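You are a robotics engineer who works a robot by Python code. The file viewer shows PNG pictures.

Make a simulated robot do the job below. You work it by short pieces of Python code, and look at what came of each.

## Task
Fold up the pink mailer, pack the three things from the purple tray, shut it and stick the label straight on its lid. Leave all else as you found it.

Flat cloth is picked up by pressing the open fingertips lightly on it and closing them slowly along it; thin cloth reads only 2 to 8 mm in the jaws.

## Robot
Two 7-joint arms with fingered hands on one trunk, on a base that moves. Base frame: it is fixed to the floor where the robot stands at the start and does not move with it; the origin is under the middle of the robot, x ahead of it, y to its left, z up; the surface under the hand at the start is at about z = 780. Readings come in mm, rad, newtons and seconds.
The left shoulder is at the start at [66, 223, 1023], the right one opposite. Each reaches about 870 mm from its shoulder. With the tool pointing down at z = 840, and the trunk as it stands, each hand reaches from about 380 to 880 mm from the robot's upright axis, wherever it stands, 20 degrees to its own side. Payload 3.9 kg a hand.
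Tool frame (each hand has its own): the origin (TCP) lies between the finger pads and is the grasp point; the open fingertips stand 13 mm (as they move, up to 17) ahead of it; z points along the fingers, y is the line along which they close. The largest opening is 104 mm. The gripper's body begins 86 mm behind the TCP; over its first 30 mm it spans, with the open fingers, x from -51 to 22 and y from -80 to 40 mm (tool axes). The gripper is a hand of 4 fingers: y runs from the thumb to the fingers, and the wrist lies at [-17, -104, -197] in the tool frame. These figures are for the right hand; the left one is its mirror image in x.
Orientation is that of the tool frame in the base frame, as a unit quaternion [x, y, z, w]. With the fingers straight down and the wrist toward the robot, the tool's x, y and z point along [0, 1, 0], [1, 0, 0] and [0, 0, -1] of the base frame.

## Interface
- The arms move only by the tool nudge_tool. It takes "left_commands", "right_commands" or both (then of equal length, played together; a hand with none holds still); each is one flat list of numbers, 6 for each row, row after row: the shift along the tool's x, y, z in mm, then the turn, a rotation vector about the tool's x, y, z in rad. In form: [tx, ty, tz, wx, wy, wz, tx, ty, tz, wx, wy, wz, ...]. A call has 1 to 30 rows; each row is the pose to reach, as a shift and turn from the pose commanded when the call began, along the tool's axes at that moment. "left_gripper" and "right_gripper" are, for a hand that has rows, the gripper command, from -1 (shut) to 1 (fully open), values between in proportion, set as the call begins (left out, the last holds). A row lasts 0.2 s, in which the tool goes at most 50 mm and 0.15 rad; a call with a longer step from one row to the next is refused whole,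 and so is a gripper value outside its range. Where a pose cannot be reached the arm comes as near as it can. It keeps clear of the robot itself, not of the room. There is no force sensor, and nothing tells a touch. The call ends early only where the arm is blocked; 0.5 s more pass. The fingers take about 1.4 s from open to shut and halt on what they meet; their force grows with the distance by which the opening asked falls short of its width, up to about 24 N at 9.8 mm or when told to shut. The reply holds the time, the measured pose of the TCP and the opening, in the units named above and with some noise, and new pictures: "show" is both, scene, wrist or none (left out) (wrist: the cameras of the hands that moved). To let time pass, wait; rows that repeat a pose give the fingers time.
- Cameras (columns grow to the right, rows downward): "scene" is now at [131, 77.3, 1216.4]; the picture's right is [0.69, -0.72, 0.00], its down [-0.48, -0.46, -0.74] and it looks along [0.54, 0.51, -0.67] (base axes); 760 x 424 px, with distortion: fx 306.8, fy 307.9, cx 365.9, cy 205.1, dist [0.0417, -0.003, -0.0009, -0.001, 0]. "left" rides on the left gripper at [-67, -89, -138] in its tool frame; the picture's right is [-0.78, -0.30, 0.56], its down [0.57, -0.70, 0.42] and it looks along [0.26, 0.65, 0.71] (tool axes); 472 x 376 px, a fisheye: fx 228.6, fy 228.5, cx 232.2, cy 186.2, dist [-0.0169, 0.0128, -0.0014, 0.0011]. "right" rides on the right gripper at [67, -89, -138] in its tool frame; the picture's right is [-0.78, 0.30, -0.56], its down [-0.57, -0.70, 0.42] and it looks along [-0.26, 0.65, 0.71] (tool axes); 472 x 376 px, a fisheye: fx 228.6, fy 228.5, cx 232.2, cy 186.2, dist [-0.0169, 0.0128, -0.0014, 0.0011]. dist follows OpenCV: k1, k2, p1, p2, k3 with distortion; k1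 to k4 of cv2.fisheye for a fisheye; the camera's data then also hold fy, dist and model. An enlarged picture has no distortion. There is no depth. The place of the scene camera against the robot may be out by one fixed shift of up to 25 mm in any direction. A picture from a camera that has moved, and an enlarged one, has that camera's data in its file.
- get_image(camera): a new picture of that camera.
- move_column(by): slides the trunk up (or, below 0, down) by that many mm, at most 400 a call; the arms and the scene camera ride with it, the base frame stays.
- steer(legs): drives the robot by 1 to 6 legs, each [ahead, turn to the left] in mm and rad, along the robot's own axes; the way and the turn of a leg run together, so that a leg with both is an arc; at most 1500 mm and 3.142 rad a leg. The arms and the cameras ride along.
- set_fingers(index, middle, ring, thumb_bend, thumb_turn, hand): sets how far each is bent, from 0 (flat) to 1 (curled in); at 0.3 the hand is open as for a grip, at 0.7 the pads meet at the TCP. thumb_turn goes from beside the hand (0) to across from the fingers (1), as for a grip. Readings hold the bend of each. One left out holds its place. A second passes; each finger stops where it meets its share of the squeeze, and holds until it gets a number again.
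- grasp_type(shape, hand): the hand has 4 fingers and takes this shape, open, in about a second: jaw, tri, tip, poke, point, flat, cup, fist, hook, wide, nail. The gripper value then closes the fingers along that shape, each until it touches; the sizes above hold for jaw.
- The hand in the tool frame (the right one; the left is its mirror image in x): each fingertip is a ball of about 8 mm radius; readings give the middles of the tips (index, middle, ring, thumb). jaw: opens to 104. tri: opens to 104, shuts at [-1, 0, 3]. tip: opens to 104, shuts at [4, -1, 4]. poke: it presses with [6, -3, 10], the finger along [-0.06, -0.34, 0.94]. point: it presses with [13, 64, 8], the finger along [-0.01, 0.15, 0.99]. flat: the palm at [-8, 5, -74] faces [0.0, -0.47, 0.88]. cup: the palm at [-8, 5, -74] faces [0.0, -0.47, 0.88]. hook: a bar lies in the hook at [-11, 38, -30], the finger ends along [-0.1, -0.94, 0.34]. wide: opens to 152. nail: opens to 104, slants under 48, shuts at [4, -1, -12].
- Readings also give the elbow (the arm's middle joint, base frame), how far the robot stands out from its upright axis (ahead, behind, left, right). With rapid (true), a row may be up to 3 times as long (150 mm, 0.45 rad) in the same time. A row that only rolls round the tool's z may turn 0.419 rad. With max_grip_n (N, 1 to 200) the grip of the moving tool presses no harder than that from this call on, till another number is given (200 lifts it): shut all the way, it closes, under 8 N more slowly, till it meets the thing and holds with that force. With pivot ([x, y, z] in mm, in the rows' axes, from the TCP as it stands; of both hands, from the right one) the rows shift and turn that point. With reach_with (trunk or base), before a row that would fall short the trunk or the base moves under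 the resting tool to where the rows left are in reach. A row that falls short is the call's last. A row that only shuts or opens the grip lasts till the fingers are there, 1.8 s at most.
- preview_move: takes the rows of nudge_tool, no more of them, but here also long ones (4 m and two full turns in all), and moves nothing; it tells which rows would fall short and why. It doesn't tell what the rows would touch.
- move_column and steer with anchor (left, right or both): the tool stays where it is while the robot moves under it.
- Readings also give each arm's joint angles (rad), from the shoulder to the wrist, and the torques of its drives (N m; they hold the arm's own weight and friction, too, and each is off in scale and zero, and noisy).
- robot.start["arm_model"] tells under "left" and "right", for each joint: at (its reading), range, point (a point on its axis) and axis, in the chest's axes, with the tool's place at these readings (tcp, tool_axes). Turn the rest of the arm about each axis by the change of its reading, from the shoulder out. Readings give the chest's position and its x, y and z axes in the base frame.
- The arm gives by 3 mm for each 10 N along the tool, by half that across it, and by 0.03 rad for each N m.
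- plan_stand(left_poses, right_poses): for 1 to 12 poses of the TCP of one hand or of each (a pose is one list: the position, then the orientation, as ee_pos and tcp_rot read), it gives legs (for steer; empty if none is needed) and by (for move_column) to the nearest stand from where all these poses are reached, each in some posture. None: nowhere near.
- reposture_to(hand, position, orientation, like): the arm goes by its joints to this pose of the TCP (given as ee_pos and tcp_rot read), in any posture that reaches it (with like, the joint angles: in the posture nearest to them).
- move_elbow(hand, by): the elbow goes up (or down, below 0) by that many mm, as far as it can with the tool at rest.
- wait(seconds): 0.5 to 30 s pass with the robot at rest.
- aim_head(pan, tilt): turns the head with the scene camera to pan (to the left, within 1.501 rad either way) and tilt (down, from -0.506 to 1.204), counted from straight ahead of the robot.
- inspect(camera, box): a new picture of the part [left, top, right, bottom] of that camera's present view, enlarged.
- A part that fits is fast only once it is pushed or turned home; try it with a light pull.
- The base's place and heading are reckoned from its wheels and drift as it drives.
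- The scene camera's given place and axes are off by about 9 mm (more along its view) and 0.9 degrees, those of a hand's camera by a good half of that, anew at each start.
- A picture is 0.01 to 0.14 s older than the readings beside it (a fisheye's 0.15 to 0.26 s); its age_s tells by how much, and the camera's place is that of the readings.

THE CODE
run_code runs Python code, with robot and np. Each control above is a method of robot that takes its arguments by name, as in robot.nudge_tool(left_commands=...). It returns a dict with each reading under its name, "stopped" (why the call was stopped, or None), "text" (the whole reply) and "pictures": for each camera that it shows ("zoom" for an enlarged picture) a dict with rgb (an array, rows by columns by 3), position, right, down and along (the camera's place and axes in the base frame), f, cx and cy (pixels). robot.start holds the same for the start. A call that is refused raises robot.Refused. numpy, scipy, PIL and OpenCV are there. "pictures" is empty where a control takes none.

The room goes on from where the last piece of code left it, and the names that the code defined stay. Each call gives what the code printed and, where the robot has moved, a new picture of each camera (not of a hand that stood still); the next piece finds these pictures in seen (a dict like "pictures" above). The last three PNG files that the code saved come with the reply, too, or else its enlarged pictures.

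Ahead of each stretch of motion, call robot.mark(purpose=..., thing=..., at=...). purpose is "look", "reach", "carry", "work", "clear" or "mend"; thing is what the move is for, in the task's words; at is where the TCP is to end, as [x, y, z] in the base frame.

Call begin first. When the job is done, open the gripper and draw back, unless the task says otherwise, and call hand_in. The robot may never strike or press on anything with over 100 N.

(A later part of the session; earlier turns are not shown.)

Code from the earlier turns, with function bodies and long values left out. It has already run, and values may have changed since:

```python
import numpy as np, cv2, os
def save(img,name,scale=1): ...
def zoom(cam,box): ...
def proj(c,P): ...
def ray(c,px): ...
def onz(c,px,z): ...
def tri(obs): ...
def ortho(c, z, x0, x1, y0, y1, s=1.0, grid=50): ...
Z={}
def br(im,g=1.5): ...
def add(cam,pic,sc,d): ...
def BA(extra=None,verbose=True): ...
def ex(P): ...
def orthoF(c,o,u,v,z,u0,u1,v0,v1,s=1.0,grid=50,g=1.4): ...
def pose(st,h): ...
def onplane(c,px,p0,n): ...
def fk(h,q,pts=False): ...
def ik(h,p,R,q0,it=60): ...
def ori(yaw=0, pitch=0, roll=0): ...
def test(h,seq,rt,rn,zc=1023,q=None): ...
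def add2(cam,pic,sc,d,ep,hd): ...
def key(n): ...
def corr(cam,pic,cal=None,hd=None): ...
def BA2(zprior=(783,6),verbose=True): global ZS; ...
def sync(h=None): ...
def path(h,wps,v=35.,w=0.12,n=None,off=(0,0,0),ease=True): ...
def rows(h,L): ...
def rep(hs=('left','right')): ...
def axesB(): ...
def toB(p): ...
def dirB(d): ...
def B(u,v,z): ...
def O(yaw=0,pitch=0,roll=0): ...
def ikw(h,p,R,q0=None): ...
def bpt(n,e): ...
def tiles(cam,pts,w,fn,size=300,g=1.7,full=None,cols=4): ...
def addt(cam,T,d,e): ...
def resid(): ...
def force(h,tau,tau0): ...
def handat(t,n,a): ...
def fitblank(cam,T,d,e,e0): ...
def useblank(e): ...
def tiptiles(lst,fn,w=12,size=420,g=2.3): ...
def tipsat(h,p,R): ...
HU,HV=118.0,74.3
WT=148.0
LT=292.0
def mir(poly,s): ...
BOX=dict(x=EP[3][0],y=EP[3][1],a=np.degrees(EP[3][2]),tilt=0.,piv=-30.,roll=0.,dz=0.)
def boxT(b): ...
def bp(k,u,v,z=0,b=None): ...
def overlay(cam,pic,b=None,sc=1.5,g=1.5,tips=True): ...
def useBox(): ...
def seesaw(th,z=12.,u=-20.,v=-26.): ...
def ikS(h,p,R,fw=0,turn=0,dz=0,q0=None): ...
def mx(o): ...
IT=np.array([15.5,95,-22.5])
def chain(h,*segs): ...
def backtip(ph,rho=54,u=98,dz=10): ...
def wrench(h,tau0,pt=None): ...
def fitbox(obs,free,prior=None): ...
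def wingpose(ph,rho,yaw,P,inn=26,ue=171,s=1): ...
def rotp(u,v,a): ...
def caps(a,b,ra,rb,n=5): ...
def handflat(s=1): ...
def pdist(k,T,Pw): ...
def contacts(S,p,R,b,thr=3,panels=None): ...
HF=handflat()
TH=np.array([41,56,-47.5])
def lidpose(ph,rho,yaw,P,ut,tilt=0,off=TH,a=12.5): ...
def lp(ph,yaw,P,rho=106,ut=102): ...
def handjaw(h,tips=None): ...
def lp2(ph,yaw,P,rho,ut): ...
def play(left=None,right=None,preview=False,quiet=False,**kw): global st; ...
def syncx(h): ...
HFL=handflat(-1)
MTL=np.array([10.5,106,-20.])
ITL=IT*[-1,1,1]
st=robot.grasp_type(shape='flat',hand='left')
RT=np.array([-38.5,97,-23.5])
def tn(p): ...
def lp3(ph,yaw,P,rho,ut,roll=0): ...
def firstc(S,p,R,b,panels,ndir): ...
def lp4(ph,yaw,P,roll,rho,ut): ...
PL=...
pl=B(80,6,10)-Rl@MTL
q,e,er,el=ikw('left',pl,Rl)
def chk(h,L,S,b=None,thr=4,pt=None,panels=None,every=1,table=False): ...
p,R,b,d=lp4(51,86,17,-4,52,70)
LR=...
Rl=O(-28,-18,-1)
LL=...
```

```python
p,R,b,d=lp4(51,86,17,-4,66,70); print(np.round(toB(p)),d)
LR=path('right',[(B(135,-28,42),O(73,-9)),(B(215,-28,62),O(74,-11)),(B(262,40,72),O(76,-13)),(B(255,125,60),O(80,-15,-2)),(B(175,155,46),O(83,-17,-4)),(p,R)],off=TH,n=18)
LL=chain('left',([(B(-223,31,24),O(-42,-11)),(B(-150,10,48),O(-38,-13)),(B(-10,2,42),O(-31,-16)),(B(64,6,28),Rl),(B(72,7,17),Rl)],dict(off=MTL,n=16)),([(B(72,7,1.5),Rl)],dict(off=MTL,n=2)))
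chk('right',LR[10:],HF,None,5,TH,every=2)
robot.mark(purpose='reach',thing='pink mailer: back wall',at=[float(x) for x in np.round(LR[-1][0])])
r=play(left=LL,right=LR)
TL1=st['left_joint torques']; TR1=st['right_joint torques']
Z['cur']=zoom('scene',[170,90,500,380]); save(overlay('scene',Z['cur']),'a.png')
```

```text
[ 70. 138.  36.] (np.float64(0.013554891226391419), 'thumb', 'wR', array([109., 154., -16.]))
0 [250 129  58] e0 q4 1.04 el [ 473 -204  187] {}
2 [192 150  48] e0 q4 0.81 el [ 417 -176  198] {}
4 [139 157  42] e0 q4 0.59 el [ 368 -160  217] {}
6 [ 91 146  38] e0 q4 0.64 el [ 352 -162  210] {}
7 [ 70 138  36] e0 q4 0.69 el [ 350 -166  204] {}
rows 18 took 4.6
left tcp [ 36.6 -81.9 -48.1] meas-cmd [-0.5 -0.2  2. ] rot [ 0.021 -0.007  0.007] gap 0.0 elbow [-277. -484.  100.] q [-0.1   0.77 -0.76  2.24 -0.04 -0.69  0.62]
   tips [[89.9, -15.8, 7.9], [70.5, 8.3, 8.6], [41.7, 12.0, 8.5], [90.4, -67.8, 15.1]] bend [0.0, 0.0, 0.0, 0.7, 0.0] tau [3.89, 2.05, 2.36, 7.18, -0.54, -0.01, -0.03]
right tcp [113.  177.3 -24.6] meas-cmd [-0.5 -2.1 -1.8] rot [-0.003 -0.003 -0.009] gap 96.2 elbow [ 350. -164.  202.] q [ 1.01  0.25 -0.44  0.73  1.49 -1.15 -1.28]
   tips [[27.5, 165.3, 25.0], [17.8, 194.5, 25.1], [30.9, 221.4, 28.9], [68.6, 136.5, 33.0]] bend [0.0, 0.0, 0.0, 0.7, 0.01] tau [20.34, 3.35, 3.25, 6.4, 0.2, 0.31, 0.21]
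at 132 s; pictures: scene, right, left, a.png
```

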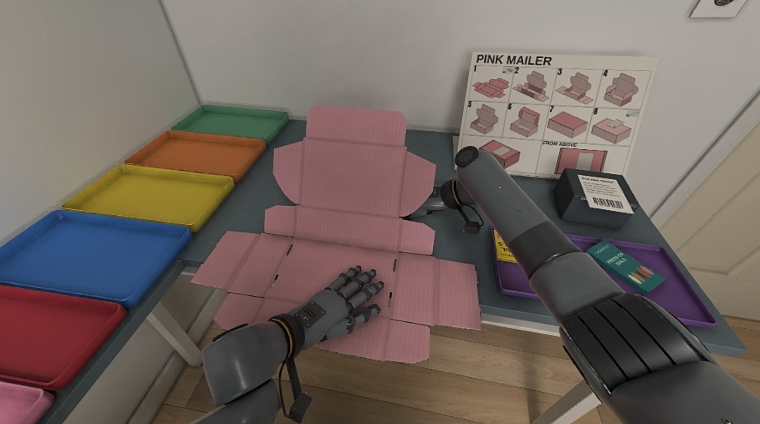

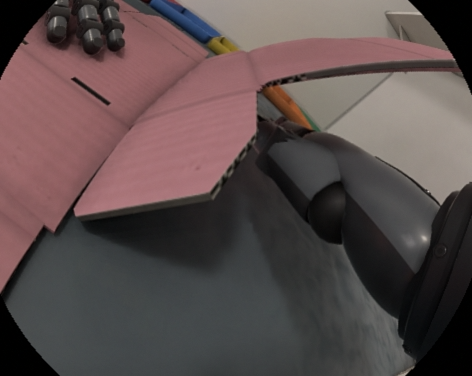

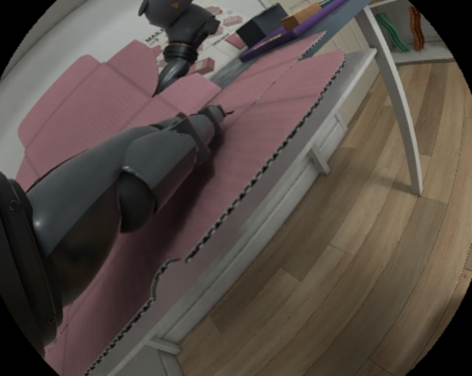

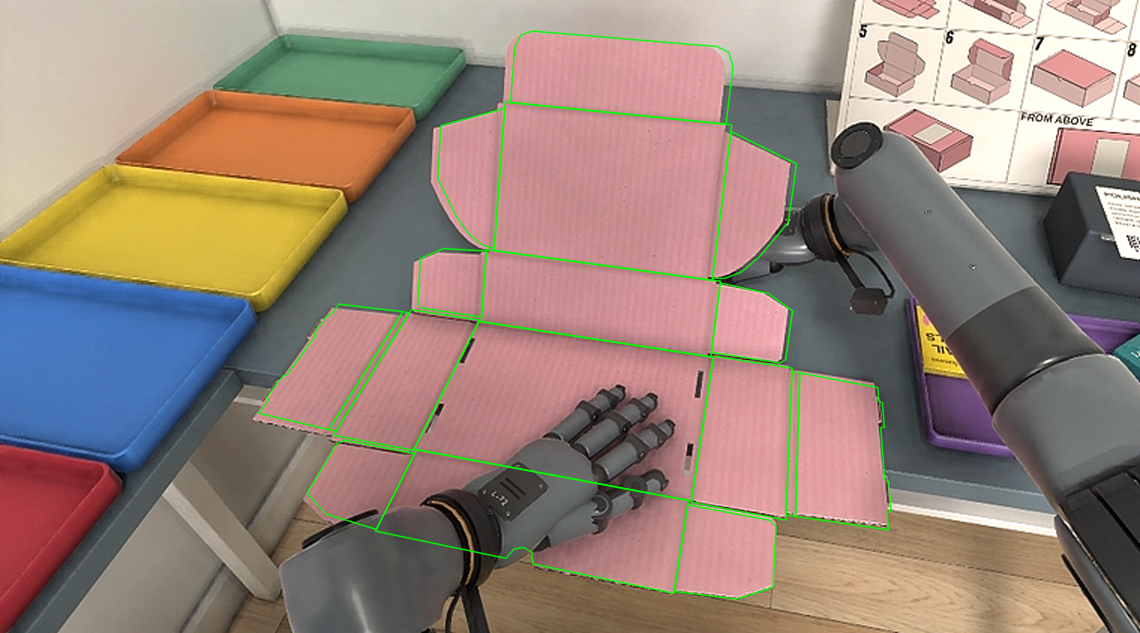

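```python
PL=[(62,88,16.5,-4,66,69),(78,91,16,-4,66,69),(95,92,16,-5,67,71),(115,92,16,-6,68,73),(135,91,16,-8,68,74),(151,90,16,-10,68,74)]
LR=path('right',[lp4(*a)[:2] for a in PL],off=TH,v=11)
print(len(LR))
robot.mark(purpose='work',thing='pink mailer: back wall',at=[float(x) for x in np.round(LR[-1][0])])
r=play(right=LR); rep(['left'])
print(wrench('left',TL1,MTL))
BOX.update(Bk=148.,lid=-3.)
Z['cur']=zoom('scene',[170,140,540,424]); save(overlay('scene',Z['cur']),'a.png')
Z['rc']=robot.get_image(camera='right')['pictures']['right']; save(overlay('right',Z['rc'],sc=2.2),'b.png')
```

```text
15
rows 15 took 3.5
right tcp [117.2  70.9  -3.7] meas-cmd [0.3 1.3 3.1] rot [-0.016  0.018 -0.016] gap 96.2 elbow [ 448. -250.  118.] q [ 0.56  0.47 -0.5   1.62  1.32 -1.1  -0.93]
   tips [[32.2, 51.9, 44.5], [21.6, 80.6, 47.2], [33.9, 107.5, 53.3], [72.5, 29.1, 52.6]] bend [0.0, 0.0, 0.0, 0.71, 0.0] tau [10.8, 0.28, 0.95, 5.27, 0.2, -1.04, -0.41]
left tcp [ 37.3 -80.6 -45.1] meas-cmd [0.2 1.1 5. ] rot [ 0.028 -0.008  0.005] gap 0.0 elbow [-273. -488.   98.] q [-0.1   0.77 -0.76  2.24 -0.05 -0.68  0.62]
   tips [[88.9, -16.6, 10.1], [71.2, 7.6, 8.6], [40.5, 10.5, 8.4], [91.0, -67.0, 18.3]] bend [0.0, 0.0, 0.01, 0.7, 0.0] tau [2.21, 2.28, 1.45, 6.24, 0.0, -0.44, 0.0]
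[-0.3 -1.9 -2. ]
at 135 s; pictures: scene, right, a.png, b.png
```

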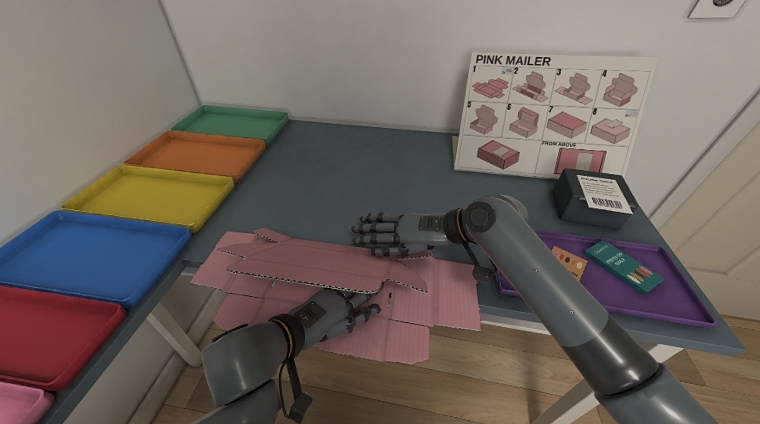

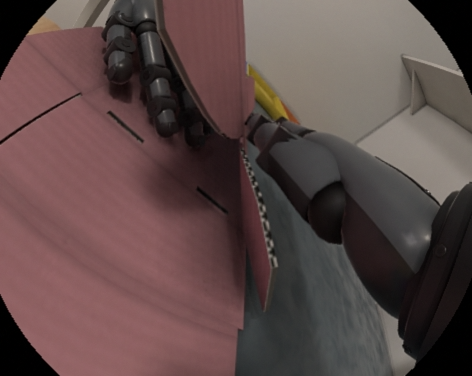

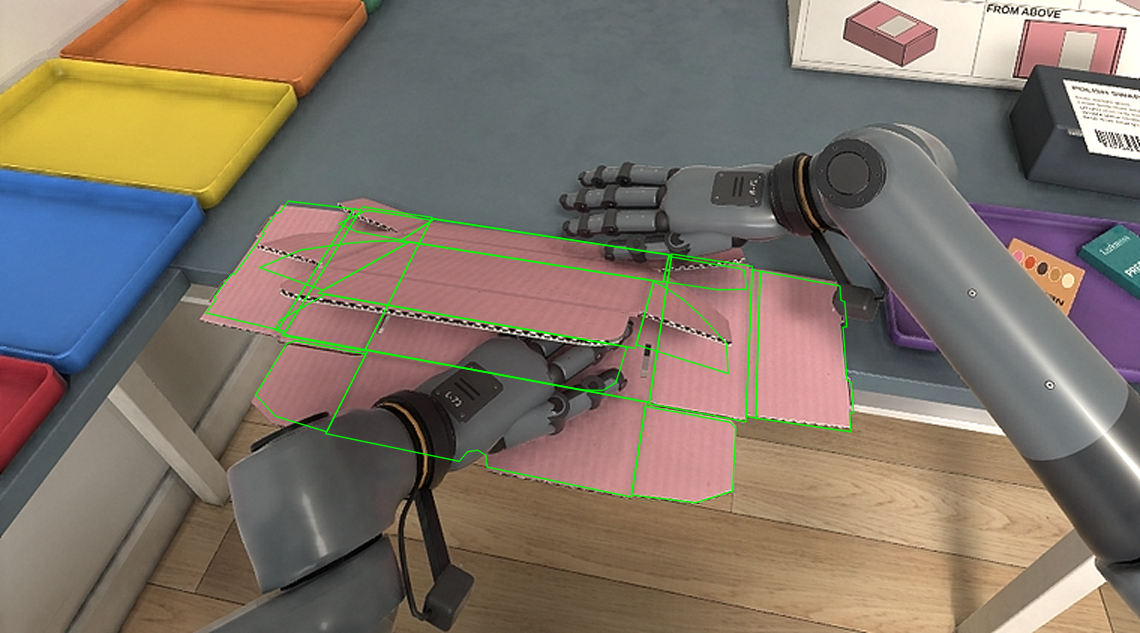

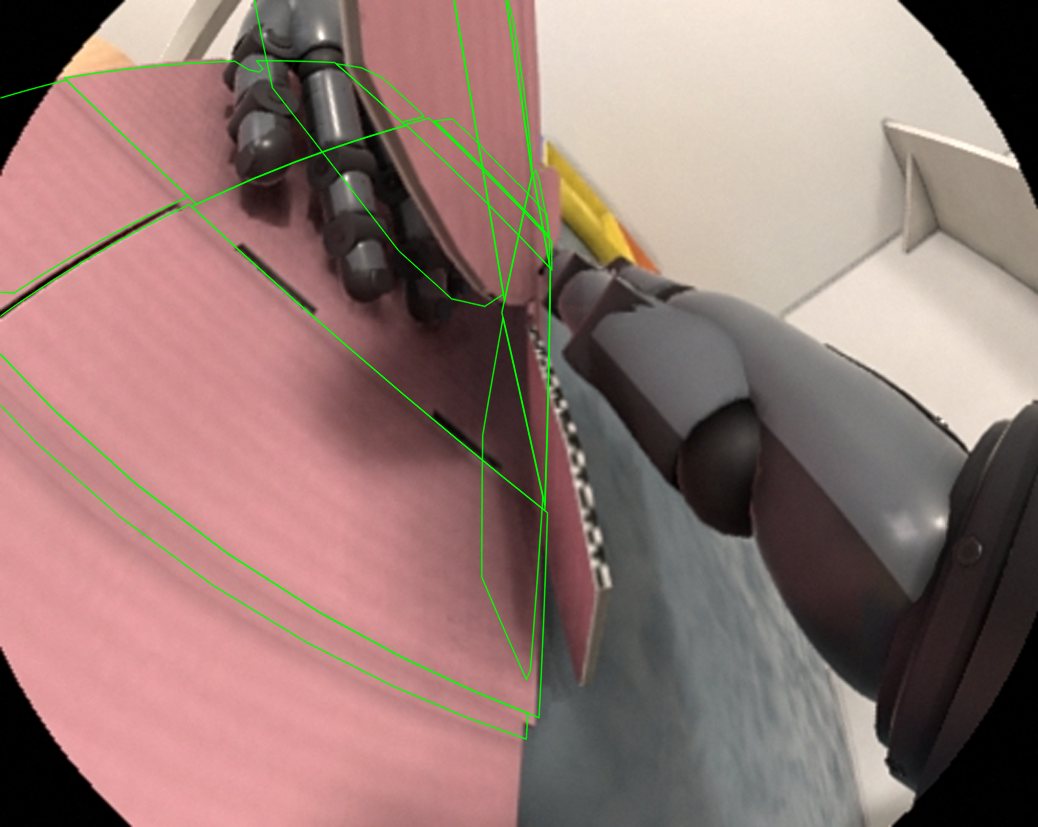

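```python
Z['rz']=zoom('right',[190,90,330,340]); save(br(Z['rz']['rgb'],2.0),'c.png',2)
BOX.update(Bk=140.,lid=0.,eBR=-10.,eBL=-10.)
fitbox([('scene',Z['cur'],1.5,{('floor',111.6,-39.2):(646,361),('iR',268.9,-67.8):(851,428),('iR',268.9,68.6):(838,285),('eFL',-184.6,-128.4):(254,397),('eFR',184.6,-128.4):(733,490),('wL',-171,263.5):(257,247),('wR',171,263.5):(731,343),('lid',107.8,LT):(643,315),('iL',-268.9,68.6):(285,202),('iL',-268.9,-67.8):(201,319),('eBL',-184.6,130):(338,204)}),
('right',Z['rc'],2.2,{('eBR',184.6,130):(597,588),('eBR',184.6,83):(577,680),('oR',191.8,75.8):(535,722),('floor',111.6,-39.2):(276,279),('floor',111.6,39.2):(467,440),('lid',107.8,WT):(533,302)})],['x','y','a','Bk','lid','eBR','eBL','wR'])
save(overlay('right',Z['rc'],sc=2.2),'b.png')
Z['lc']=zoom('left',[100,0,400,240]); save(overlay('left',Z['lc'],sc=1.6),'a.png')
```

```text
{'x': 231.9, 'y': 428.3, 'a': 13.9, 'Bk': 140.9, 'lid': -0.6, 'eBR': -8.8, 'eBL': -11.2, 'wR': 15.3} origin in frame [-0.5 -1.5] rms 1.09
at 135 s; pictures: c.png, b.png, a.png
```

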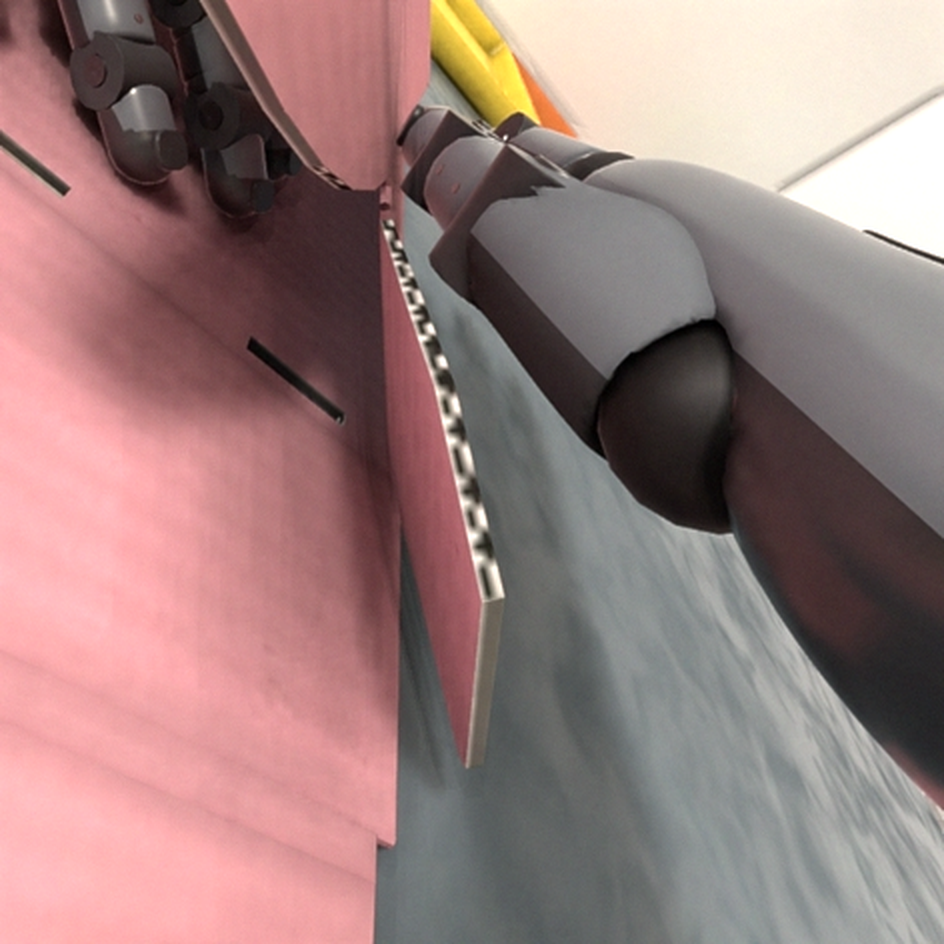

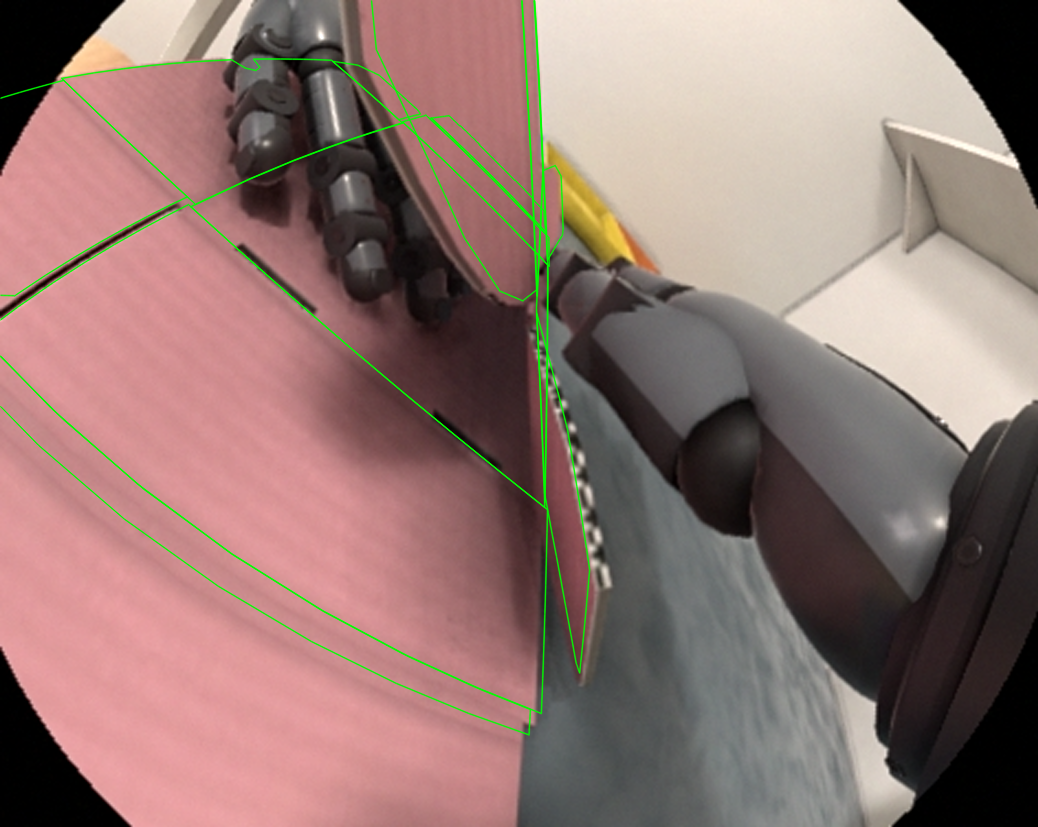

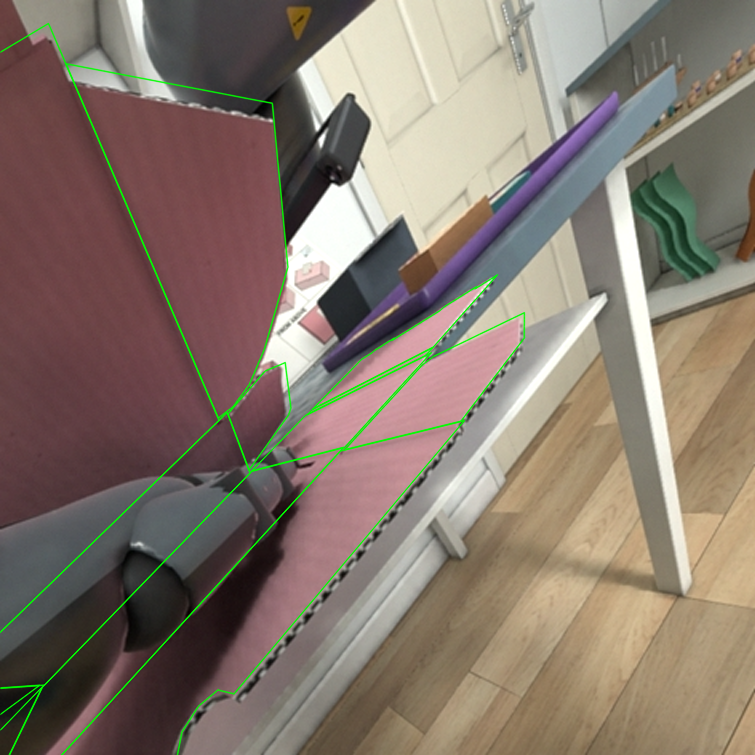

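```python
def avg(n=6,cam='scene'):
    rs=[robot.get_image(camera=cam) for i in range(n)]
    return rs
r0=robot.get_image(camera='right'); print([k for k in r0])
log=[]
def snap():
    r=robot.wait(seconds=0.5); p,R=pose(r,'right')
    print(round(r['time_s'],1),np.round(toB(p+R@TH),1),np.round(r['right_joint torques'],2),np.round(r['right_joint angles'],3))
    return r
zA=zoom('right',[190,90,330,340])
snap(); st=robot.wait(seconds=9); st=snap()
zB=zoom('right',[190,90,330,340])
save(np.hstack([br(zA['rgb'],2.0),br(zB['rgb'],2.0)]),'c.png',1.5)
```

```text
['stopped', 'text', 'taken', 'pictures']
135.7 [74.1 24.6 51.5] [ 9.97  0.41  0.64  5.6   0.11 -1.29 -0.3 ] [ 0.564  0.473 -0.501  1.616  1.316 -1.103 -0.923]
145.2 [74.  21.7 50.8] [11.8   1.22  1.92  5.42 -0.04 -0.61 -0.05] [ 0.564  0.475 -0.508  1.621  1.309 -1.103 -0.927]
at 145 s; pictures: scene, c.png
```

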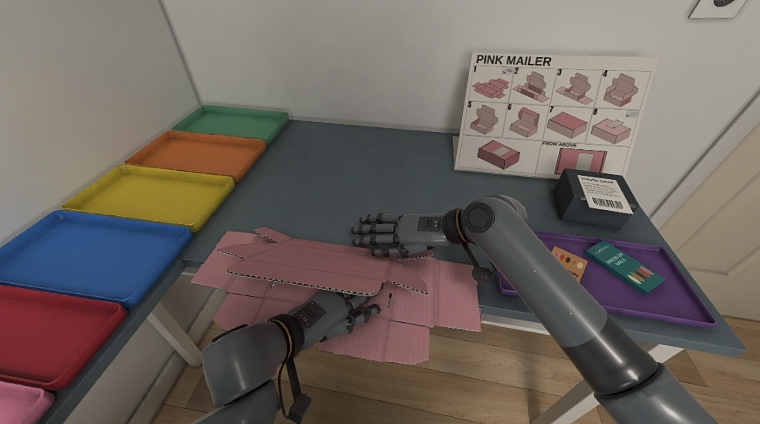

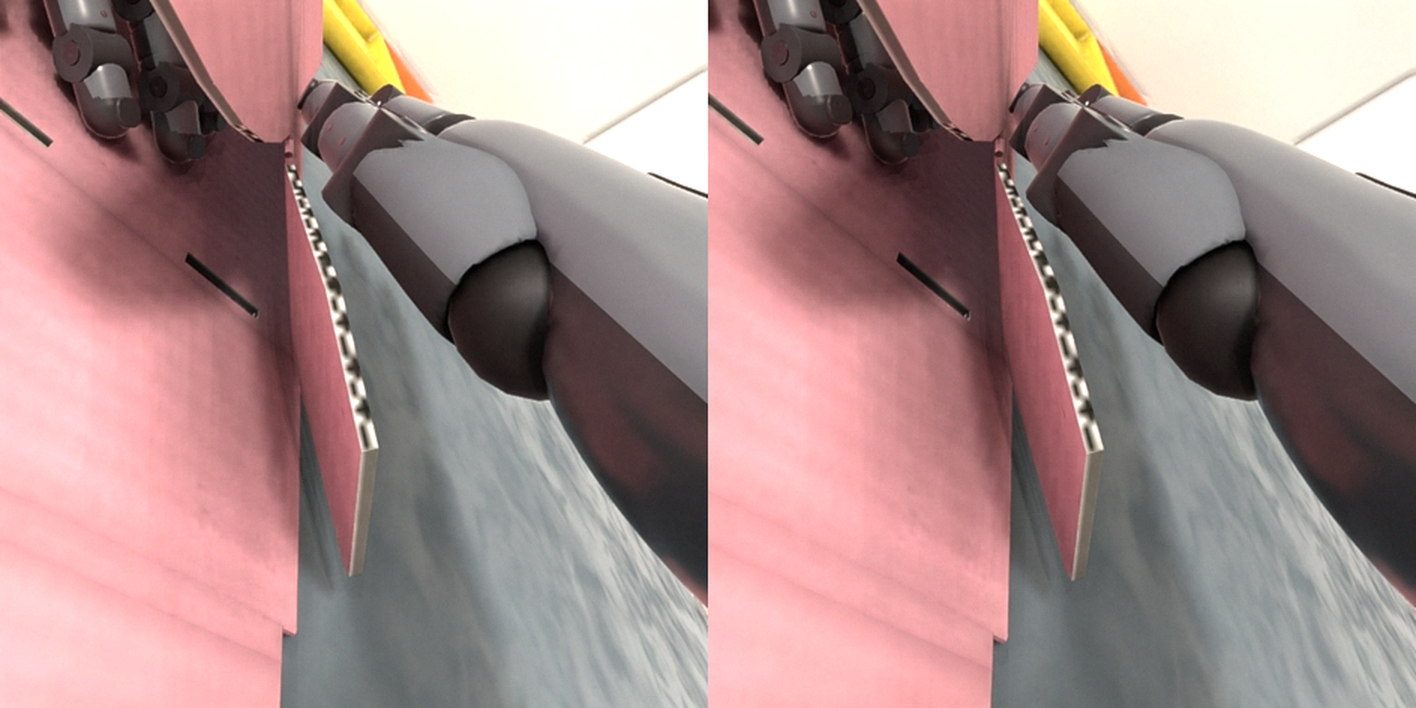

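```python
LR=path('right',[lp4(161,90,16,-11,68,74)[:2]],off=TH,n=3)
r=play(right=LR)
p,R=pose(st,'right'); print(np.round(toB(p+R@TH),1),np.round(toB(LR[-1][0]+LR[-1][1]@TH),1))
BOX.update(Bk=152.,lid=-3.,eBR=-24.,eBL=-24.)
Z['cur']=zoom('scene',[170,140,540,424]); save(overlay('scene',Z['cur']),'a.png')
Z['rc']=robot.get_image(camera='right')['pictures']['right']; save(overlay('right',Z['rc'],sc=2.2),'b.png')
```

```text
rows 3 took 1.1
right tcp [115.9  63.   -8.5] meas-cmd [-0.5  0.2  7.4] rot [-0.019  0.025 -0.01 ] gap 96.2 elbow [ 449. -257.  110.] q [ 0.53  0.48 -0.51  1.64  1.3  -1.08 -0.93]
   tips [[31.2, 43.3, 40.0], [20.6, 71.9, 43.1], [32.9, 98.8, 49.5], [70.8, 25.0, 48.1]] bend [0.0, 0.0, 0.0, 0.73, 0.0] tau [6.94, 0.64, -1.13, 3.94, -0.2, -1.67, -0.46]
[73.6 15.1 46.2] [73.3 13.5 36.9]
at 146 s; pictures: scene, right, left, a.png, b.png
```

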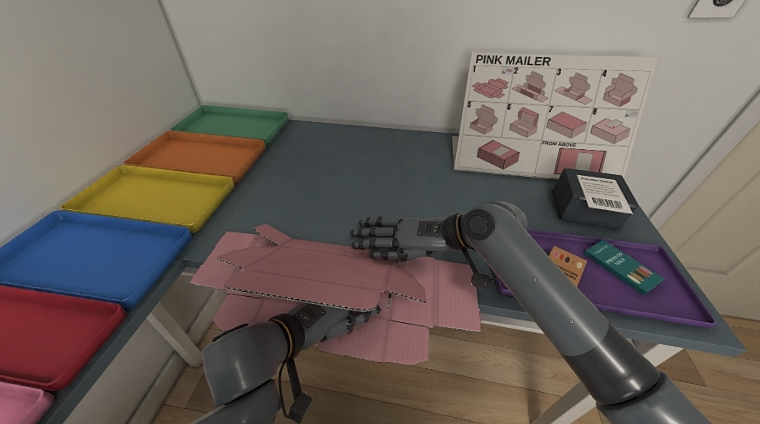

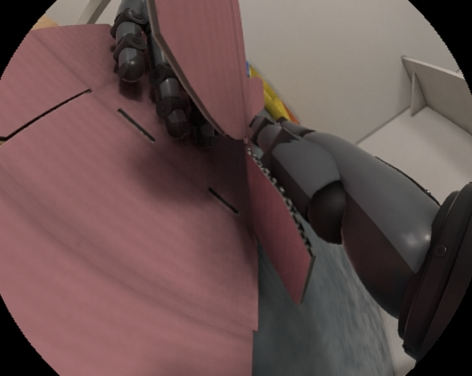

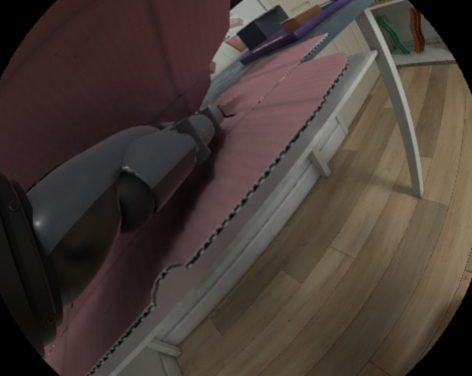

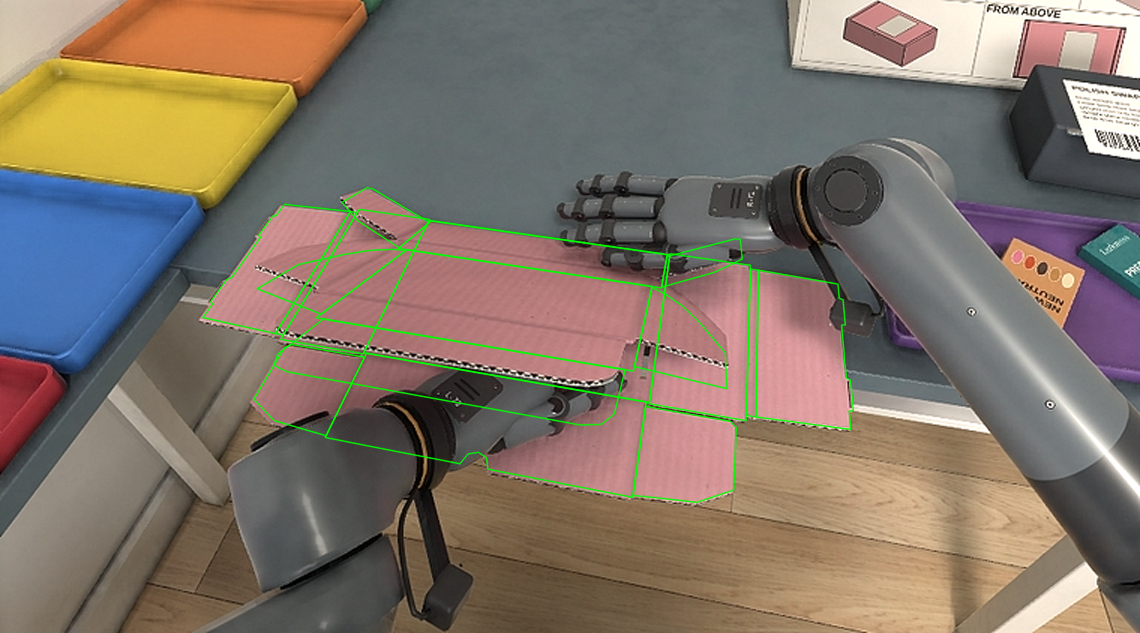

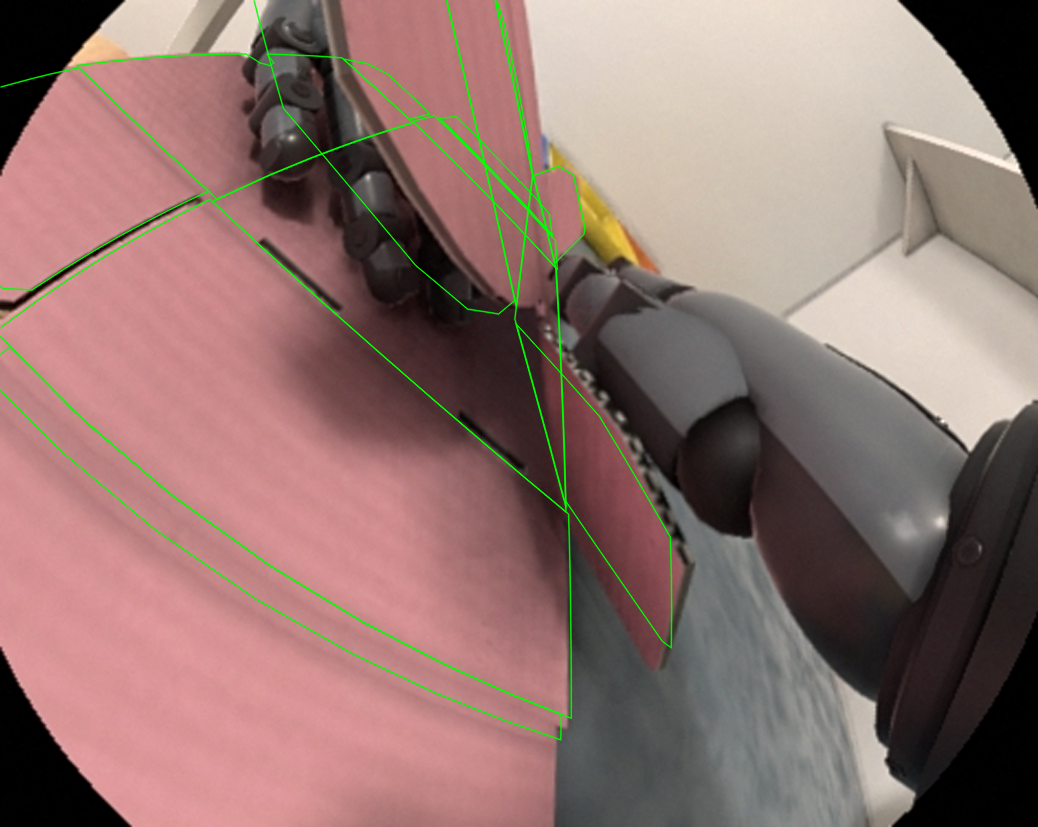

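```python
st=robot.wait(seconds=3)
zA=zoom('scene',[170,140,540,424])
PL=[(135,91,16,-8,68,76),(115,92,16,-6,68,80),(95,90,16,-5,67,86),(75,88,16,-4,66,95),(52,85,16.5,-4,66,112)]
LR=path('right',[lp4(*a)[:2] for a in PL],off=TH,v=22)
robot.mark(purpose='clear',thing='pink mailer: back wall',at=[float(x) for x in np.round(LR[-1][0])])
r=play(right=LR,quiet=True); t0=st['time_s']
zs=[zoom('right',[100,0,400,300])]; sc_=[zoom('scene',[170,90,500,380])]
for dt in [1,3]:
    st=robot.wait(seconds=dt); zs.append(zoom('right',[100,0,400,300])); sc_.append(zoom('scene',[170,90,500,380])); print(st['time_s']-t0)
save(np.hstack([br(z['rgb'],1.6) for z in zs]),'c.png',1)
BOX.update(Bk=75.,lid=0.,eBR=-5.,eBL=-5.)
save(overlay('scene',sc_[0]),'a.png'); save(overlay('scene',sc_[-1]),'b.png')
```

```text
1.0
4.0
at 156 s; pictures: scene, right, c.png, a.png, b.png
```

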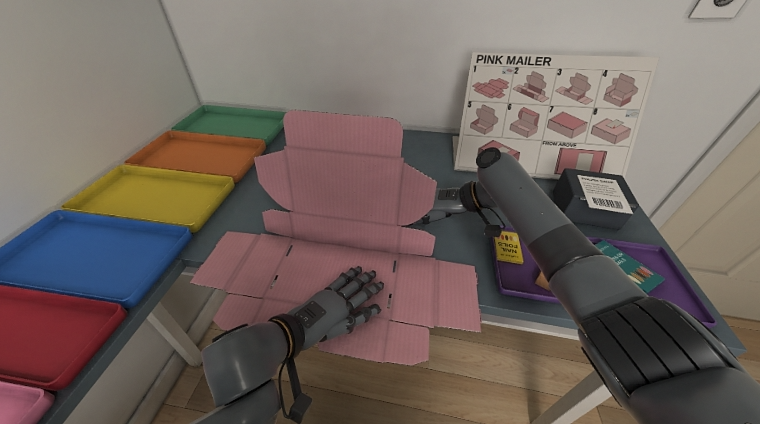

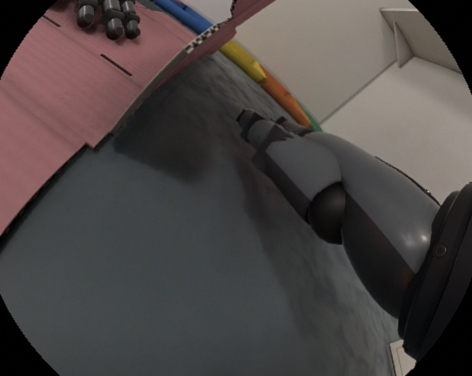

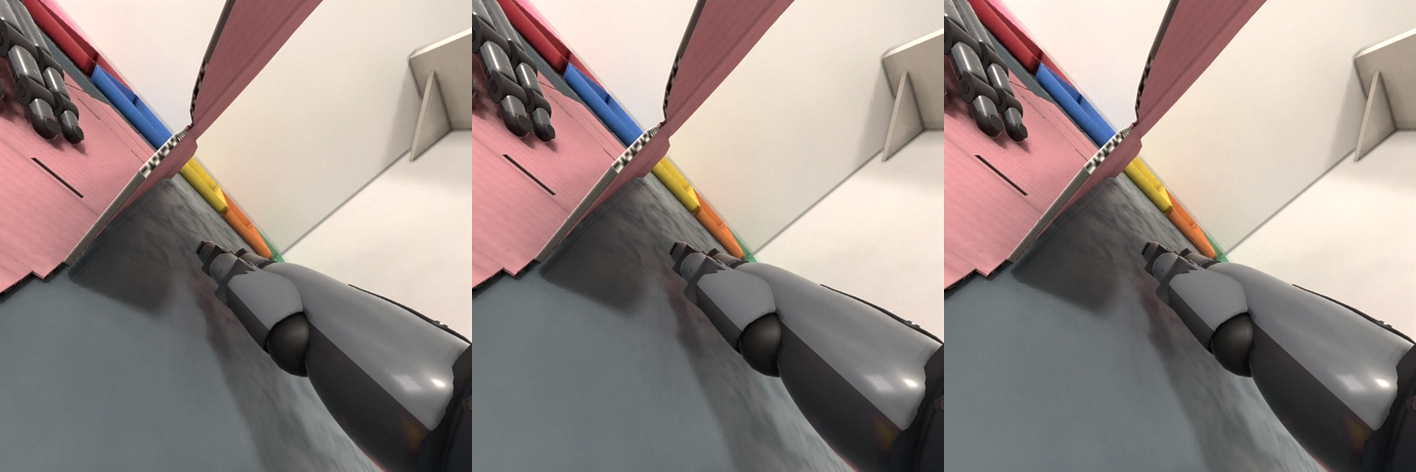

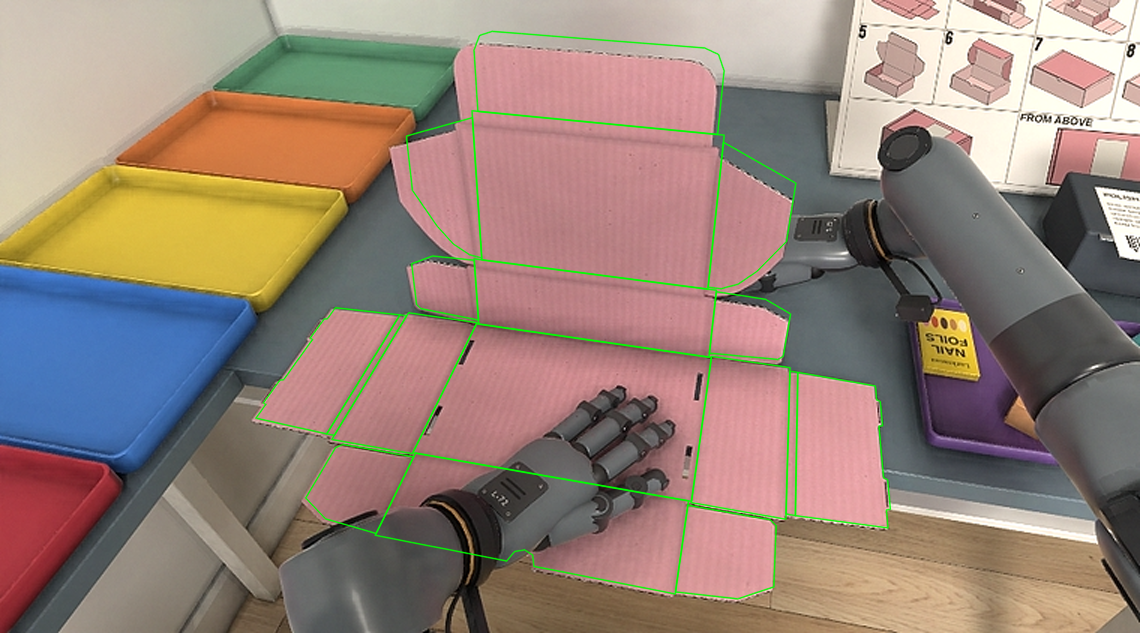

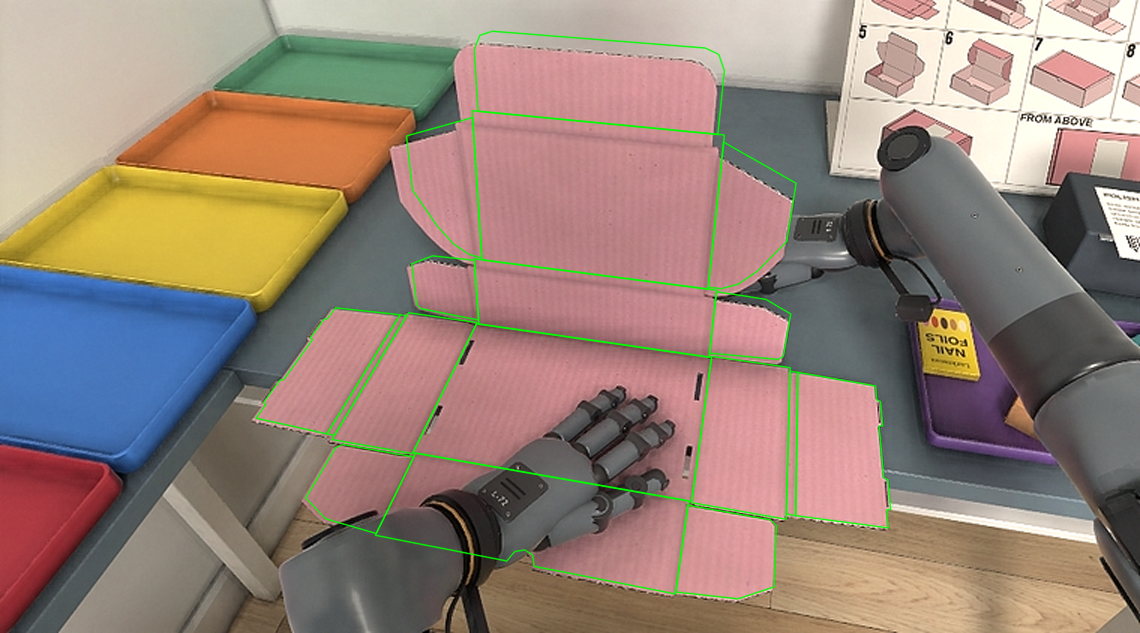

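```python
Z['cur']=sc_[-1]
fitbox([('scene',Z['cur'],1.5,{('floor',111.6,-39.2):(687,462),('floor',111.6,39.2):(698,387),('floor',-111.6,39.2):(467,352),('iR',268.9,-67.8):(887,527),('eFL',-184.6,-128.4):(303,497),('eFR',184.6,-128.4):(773,587),('wL',-171,263.5):(390,146),('wR',171,263.5):(792,198),('lid',107.8,LT):(719,147),('lid',-107.8,LT):(456,123),('iL',-268.9,-67.8):(255,418),('eBL',-184.6,130):(406,267),('eBR',184.6,130):(789,319)})],['x','y','a','Bk','lid','eBR','eBL','wR','wL'],prior=dict(lid=3))
save(overlay('scene',Z['cur']),'a.png'); useBox(); print(tn([BOX['x'],BOX['y']])); rep()
```

```text
{'x': 230.9, 'y': 429.3, 'a': 14.0, 'Bk': 82.4, 'lid': 0.1, 'eBR': -3.2, 'eBL': -4.8, 'wR': 15.8, 'wL': 0.8} origin in frame [-1.8 -2.2] rms 0.72
[-356.691  332.304]
left tcp [ 38.9 -79.7 -44.1] meas-cmd [1.  0.3 6. ] rot [ 0.026 -0.008 -0.   ] gap 95.9 elbow [-278. -481.  100.] q [-0.1   0.77 -0.76  2.24 -0.04 -0.68  0.62]
   tips [[92.5, -17.3, 11.0], [73.9, 8.2, 10.0], [45.1, 12.8, 10.4], [92.9, -67.1, 19.2]] bend [0.0, 0.0, 0.0, 0.7, 0.0] tau [3.56, 2.81, 2.23, 5.92, -0.15, -0.55, 0.13]
right tcp [157.1 184.3 -27. ] meas-cmd [-1.7 -0.7 -0.2] rot [-0.003 -0.002 -0.002] gap 96.2 elbow [ 369. -170.  199.] q [ 0.99  0.31 -0.42  0.72  1.51 -1.18 -1.33]
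   tips [[70.9, 174.4, 21.9], [61.9, 203.8, 22.0], [75.7, 230.4, 25.8], [111.7, 144.9, 30.9]] bend [0.0, 0.0, 0.0, 0.7, 0.0] tau [19.72, 3.88, 2.56, 6.32, 0.25, 0.18, 0.23]
at 156 s; pictures: a.png
```

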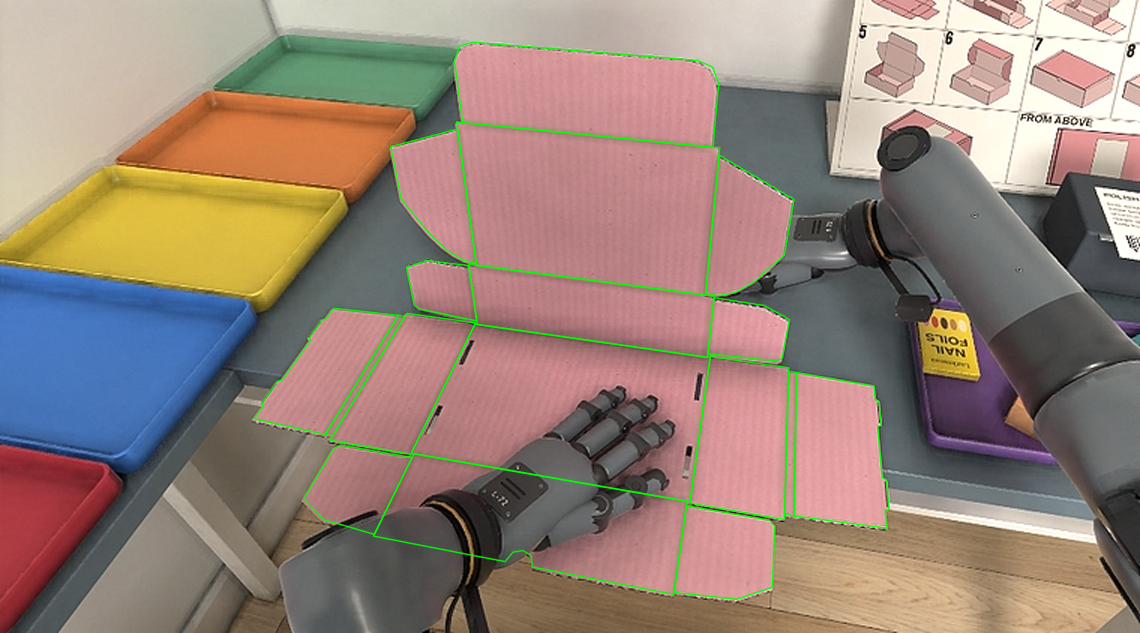

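```python
def earpt(k,eps,L,rho,off=9.5,b=None):
    b=dict(b or BOX); b[k]=eps; su=1 if k[2]=='R' else -1; sv=1 if k[1]=='B' else -1
    return bp(k,su*(115.6+L),sv*(HV+rho),-3-off+1.5,b),b
EP=[(-12,56,74,14),(20,56,68,13),(45,56,62,12),(70,56,55,11),(100,56,45,10)]
W=[]
for eps,L,yaw,P in EP:
    p,b=earpt('eBR',eps,L,20); R=O(yaw,-P); W.append((p,R))
    q,e,er,el=ikw('right',p-R@IT,R)
    print(eps,np.round(toB(p)),round(e,1),np.round(q,2),{k:v for k,v in contacts(HF,p-R@IT,R,b,5).items()})
def fw(th,yaw,P,roll,rho,ut):
    b=dict(BOX); b.update(F=th,eFR=-max(0,th-135)*2.1,eFL=-max(0,th-135)*2.1); R=O(yaw,-P,roll)
    p=bp('F',ut,-HV-rho,-11.5,b)-R@RT; n=-boxT(b)['F'][0][:,2]
    p,d=firstc(HF,p,R,b,['F','eFR'],n)
    return p+R@RT,R,b,d
q=None
for a in [(-6,66,20,0,57,30),(15,66,19,0,58,30),(35,67,17,0,58,30),(60,68,14,0,58,30),(90,70,10,0,58,30),(115,70,6,0,58,30),(135,70,3,0,58,30),(147,70,2,0,58,30)]:
    p,R,b,d=fw(*a); q,e,er,el=ikw('right',p-R@RT,R,q)
    print(a,np.round(toB(p)),round(e,1),np.round(q,2),np.round(toB(el)),d[1:],{k:v[0] for k,v in contacts(HF,p-R@RT,R,b,6).items() if k[1]!='table'})
```

```text
-12 [168.  99.  20.] 0.0 [ 0.51  0.7  -0.42  1.54  1.5  -1.12 -0.89] {('index', 'eBR'): (-8.4, [185, 103, -3])}
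20 [172.  68.  24.] 0.0 [ 0.35  0.79 -0.41  1.81  1.38 -1.03 -0.67] {('index', 'eBR'): (-2.1, [184, 101, -10])}
45 [163.  45.  27.] 0.0 [ 0.24  0.82 -0.43  2.    1.19 -0.96 -0.43] {('index', 'eBR'): (-0.5, [172, 95, -11])}
70 [145.  29.  29.] 0.0 [ 0.16  0.8  -0.48  2.14  0.92 -0.95 -0.16] {('index', 'eBR'): (-0.5, [172, 95, -11])}
100 [117.  20.  30.] 0.0 [ 0.12  0.68 -0.59  2.22  0.53 -1.03  0.16] {('index', 'eBR'): (-0.4, [172, 95, -11])}
(-6, 66, 20, 0, 57, 30) [  30. -127.  -37.] 0.0 [-0.19  0.64 -0.91  2.26  0.38 -0.63 -0.18] [ 510. -479.   79.] ('ring', 'F', array([  76., -152.,  -11.])) {('ring', 'F'): 0.1}
(15, 66, 19, 0, 58, 30) [  30. -136.   -4.] 0.0 [-0.06  0.8  -1.03  2.36  0.22 -0.64  0.13] [ 544. -438.  102.] ('ring', 'F', array([  61., -151.,  -11.])) {('ring', 'F'): 0.0}
(35, 67, 17, 0, 58, 30) [  30. -131.   23.] 0.0 [ 0.15  0.93 -1.13  2.43  0.22 -0.68  0.34] [ 566. -383.  133.] ('ring', 'F', array([  55., -150.,  -12.])) {('ring', 'F'): 0.1}
(60, 68, 14, 0, 58, 30) [  30. -113.   47.] 0.0 [ 0.36  1.01 -1.16  2.48  0.36 -0.74  0.43] [ 573. -333.  165.] ('ring', 'F', array([  30., -132.,  -12.])) {('ring', 'F'): 0.0}
(90, 70, 10, 0, 58, 30) [ 30. -86.  61.] 0.0 [ 0.5   1.01 -1.09  2.47  0.63 -0.83  0.34] [ 568. -300.  184.] ('ring', 'F', array([  30., -132.,  -11.])) {('ring', 'F'): -0.0}
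(115, 70, 6, 0, 58, 30) [ 30. -60.  60.] 0.0 [ 0.54  0.94 -1.    2.4   0.77 -0.97  0.26] [ 552. -286.  175.] ('ring', 'F', array([  30., -132.,  -11.])) {('ring', 'F'): -0.0}
(135, 70, 3, 0, 58, 30) [ 30. -41.  52.] 0.0 [ 0.57  0.89 -0.97  2.34  0.84 -1.04  0.21] [ 539. -274.  171.] ('ring', 'F', array([  30., -132.,  -11.])) {('ring', 'F'): -0.0}
(147, 70, 2, 0, 58, 30) [ 30. -32.  44.] 0.0 [ 0.58  0.87 -0.97  2.3   0.86 -1.05  0.19] [ 534. -270.  169.] ('ring', 'F', array([  30., -132.,  -12.])) {('ring', 'F'): 0.0}
at 156 s; pictures: none, as the robot has not moved
```

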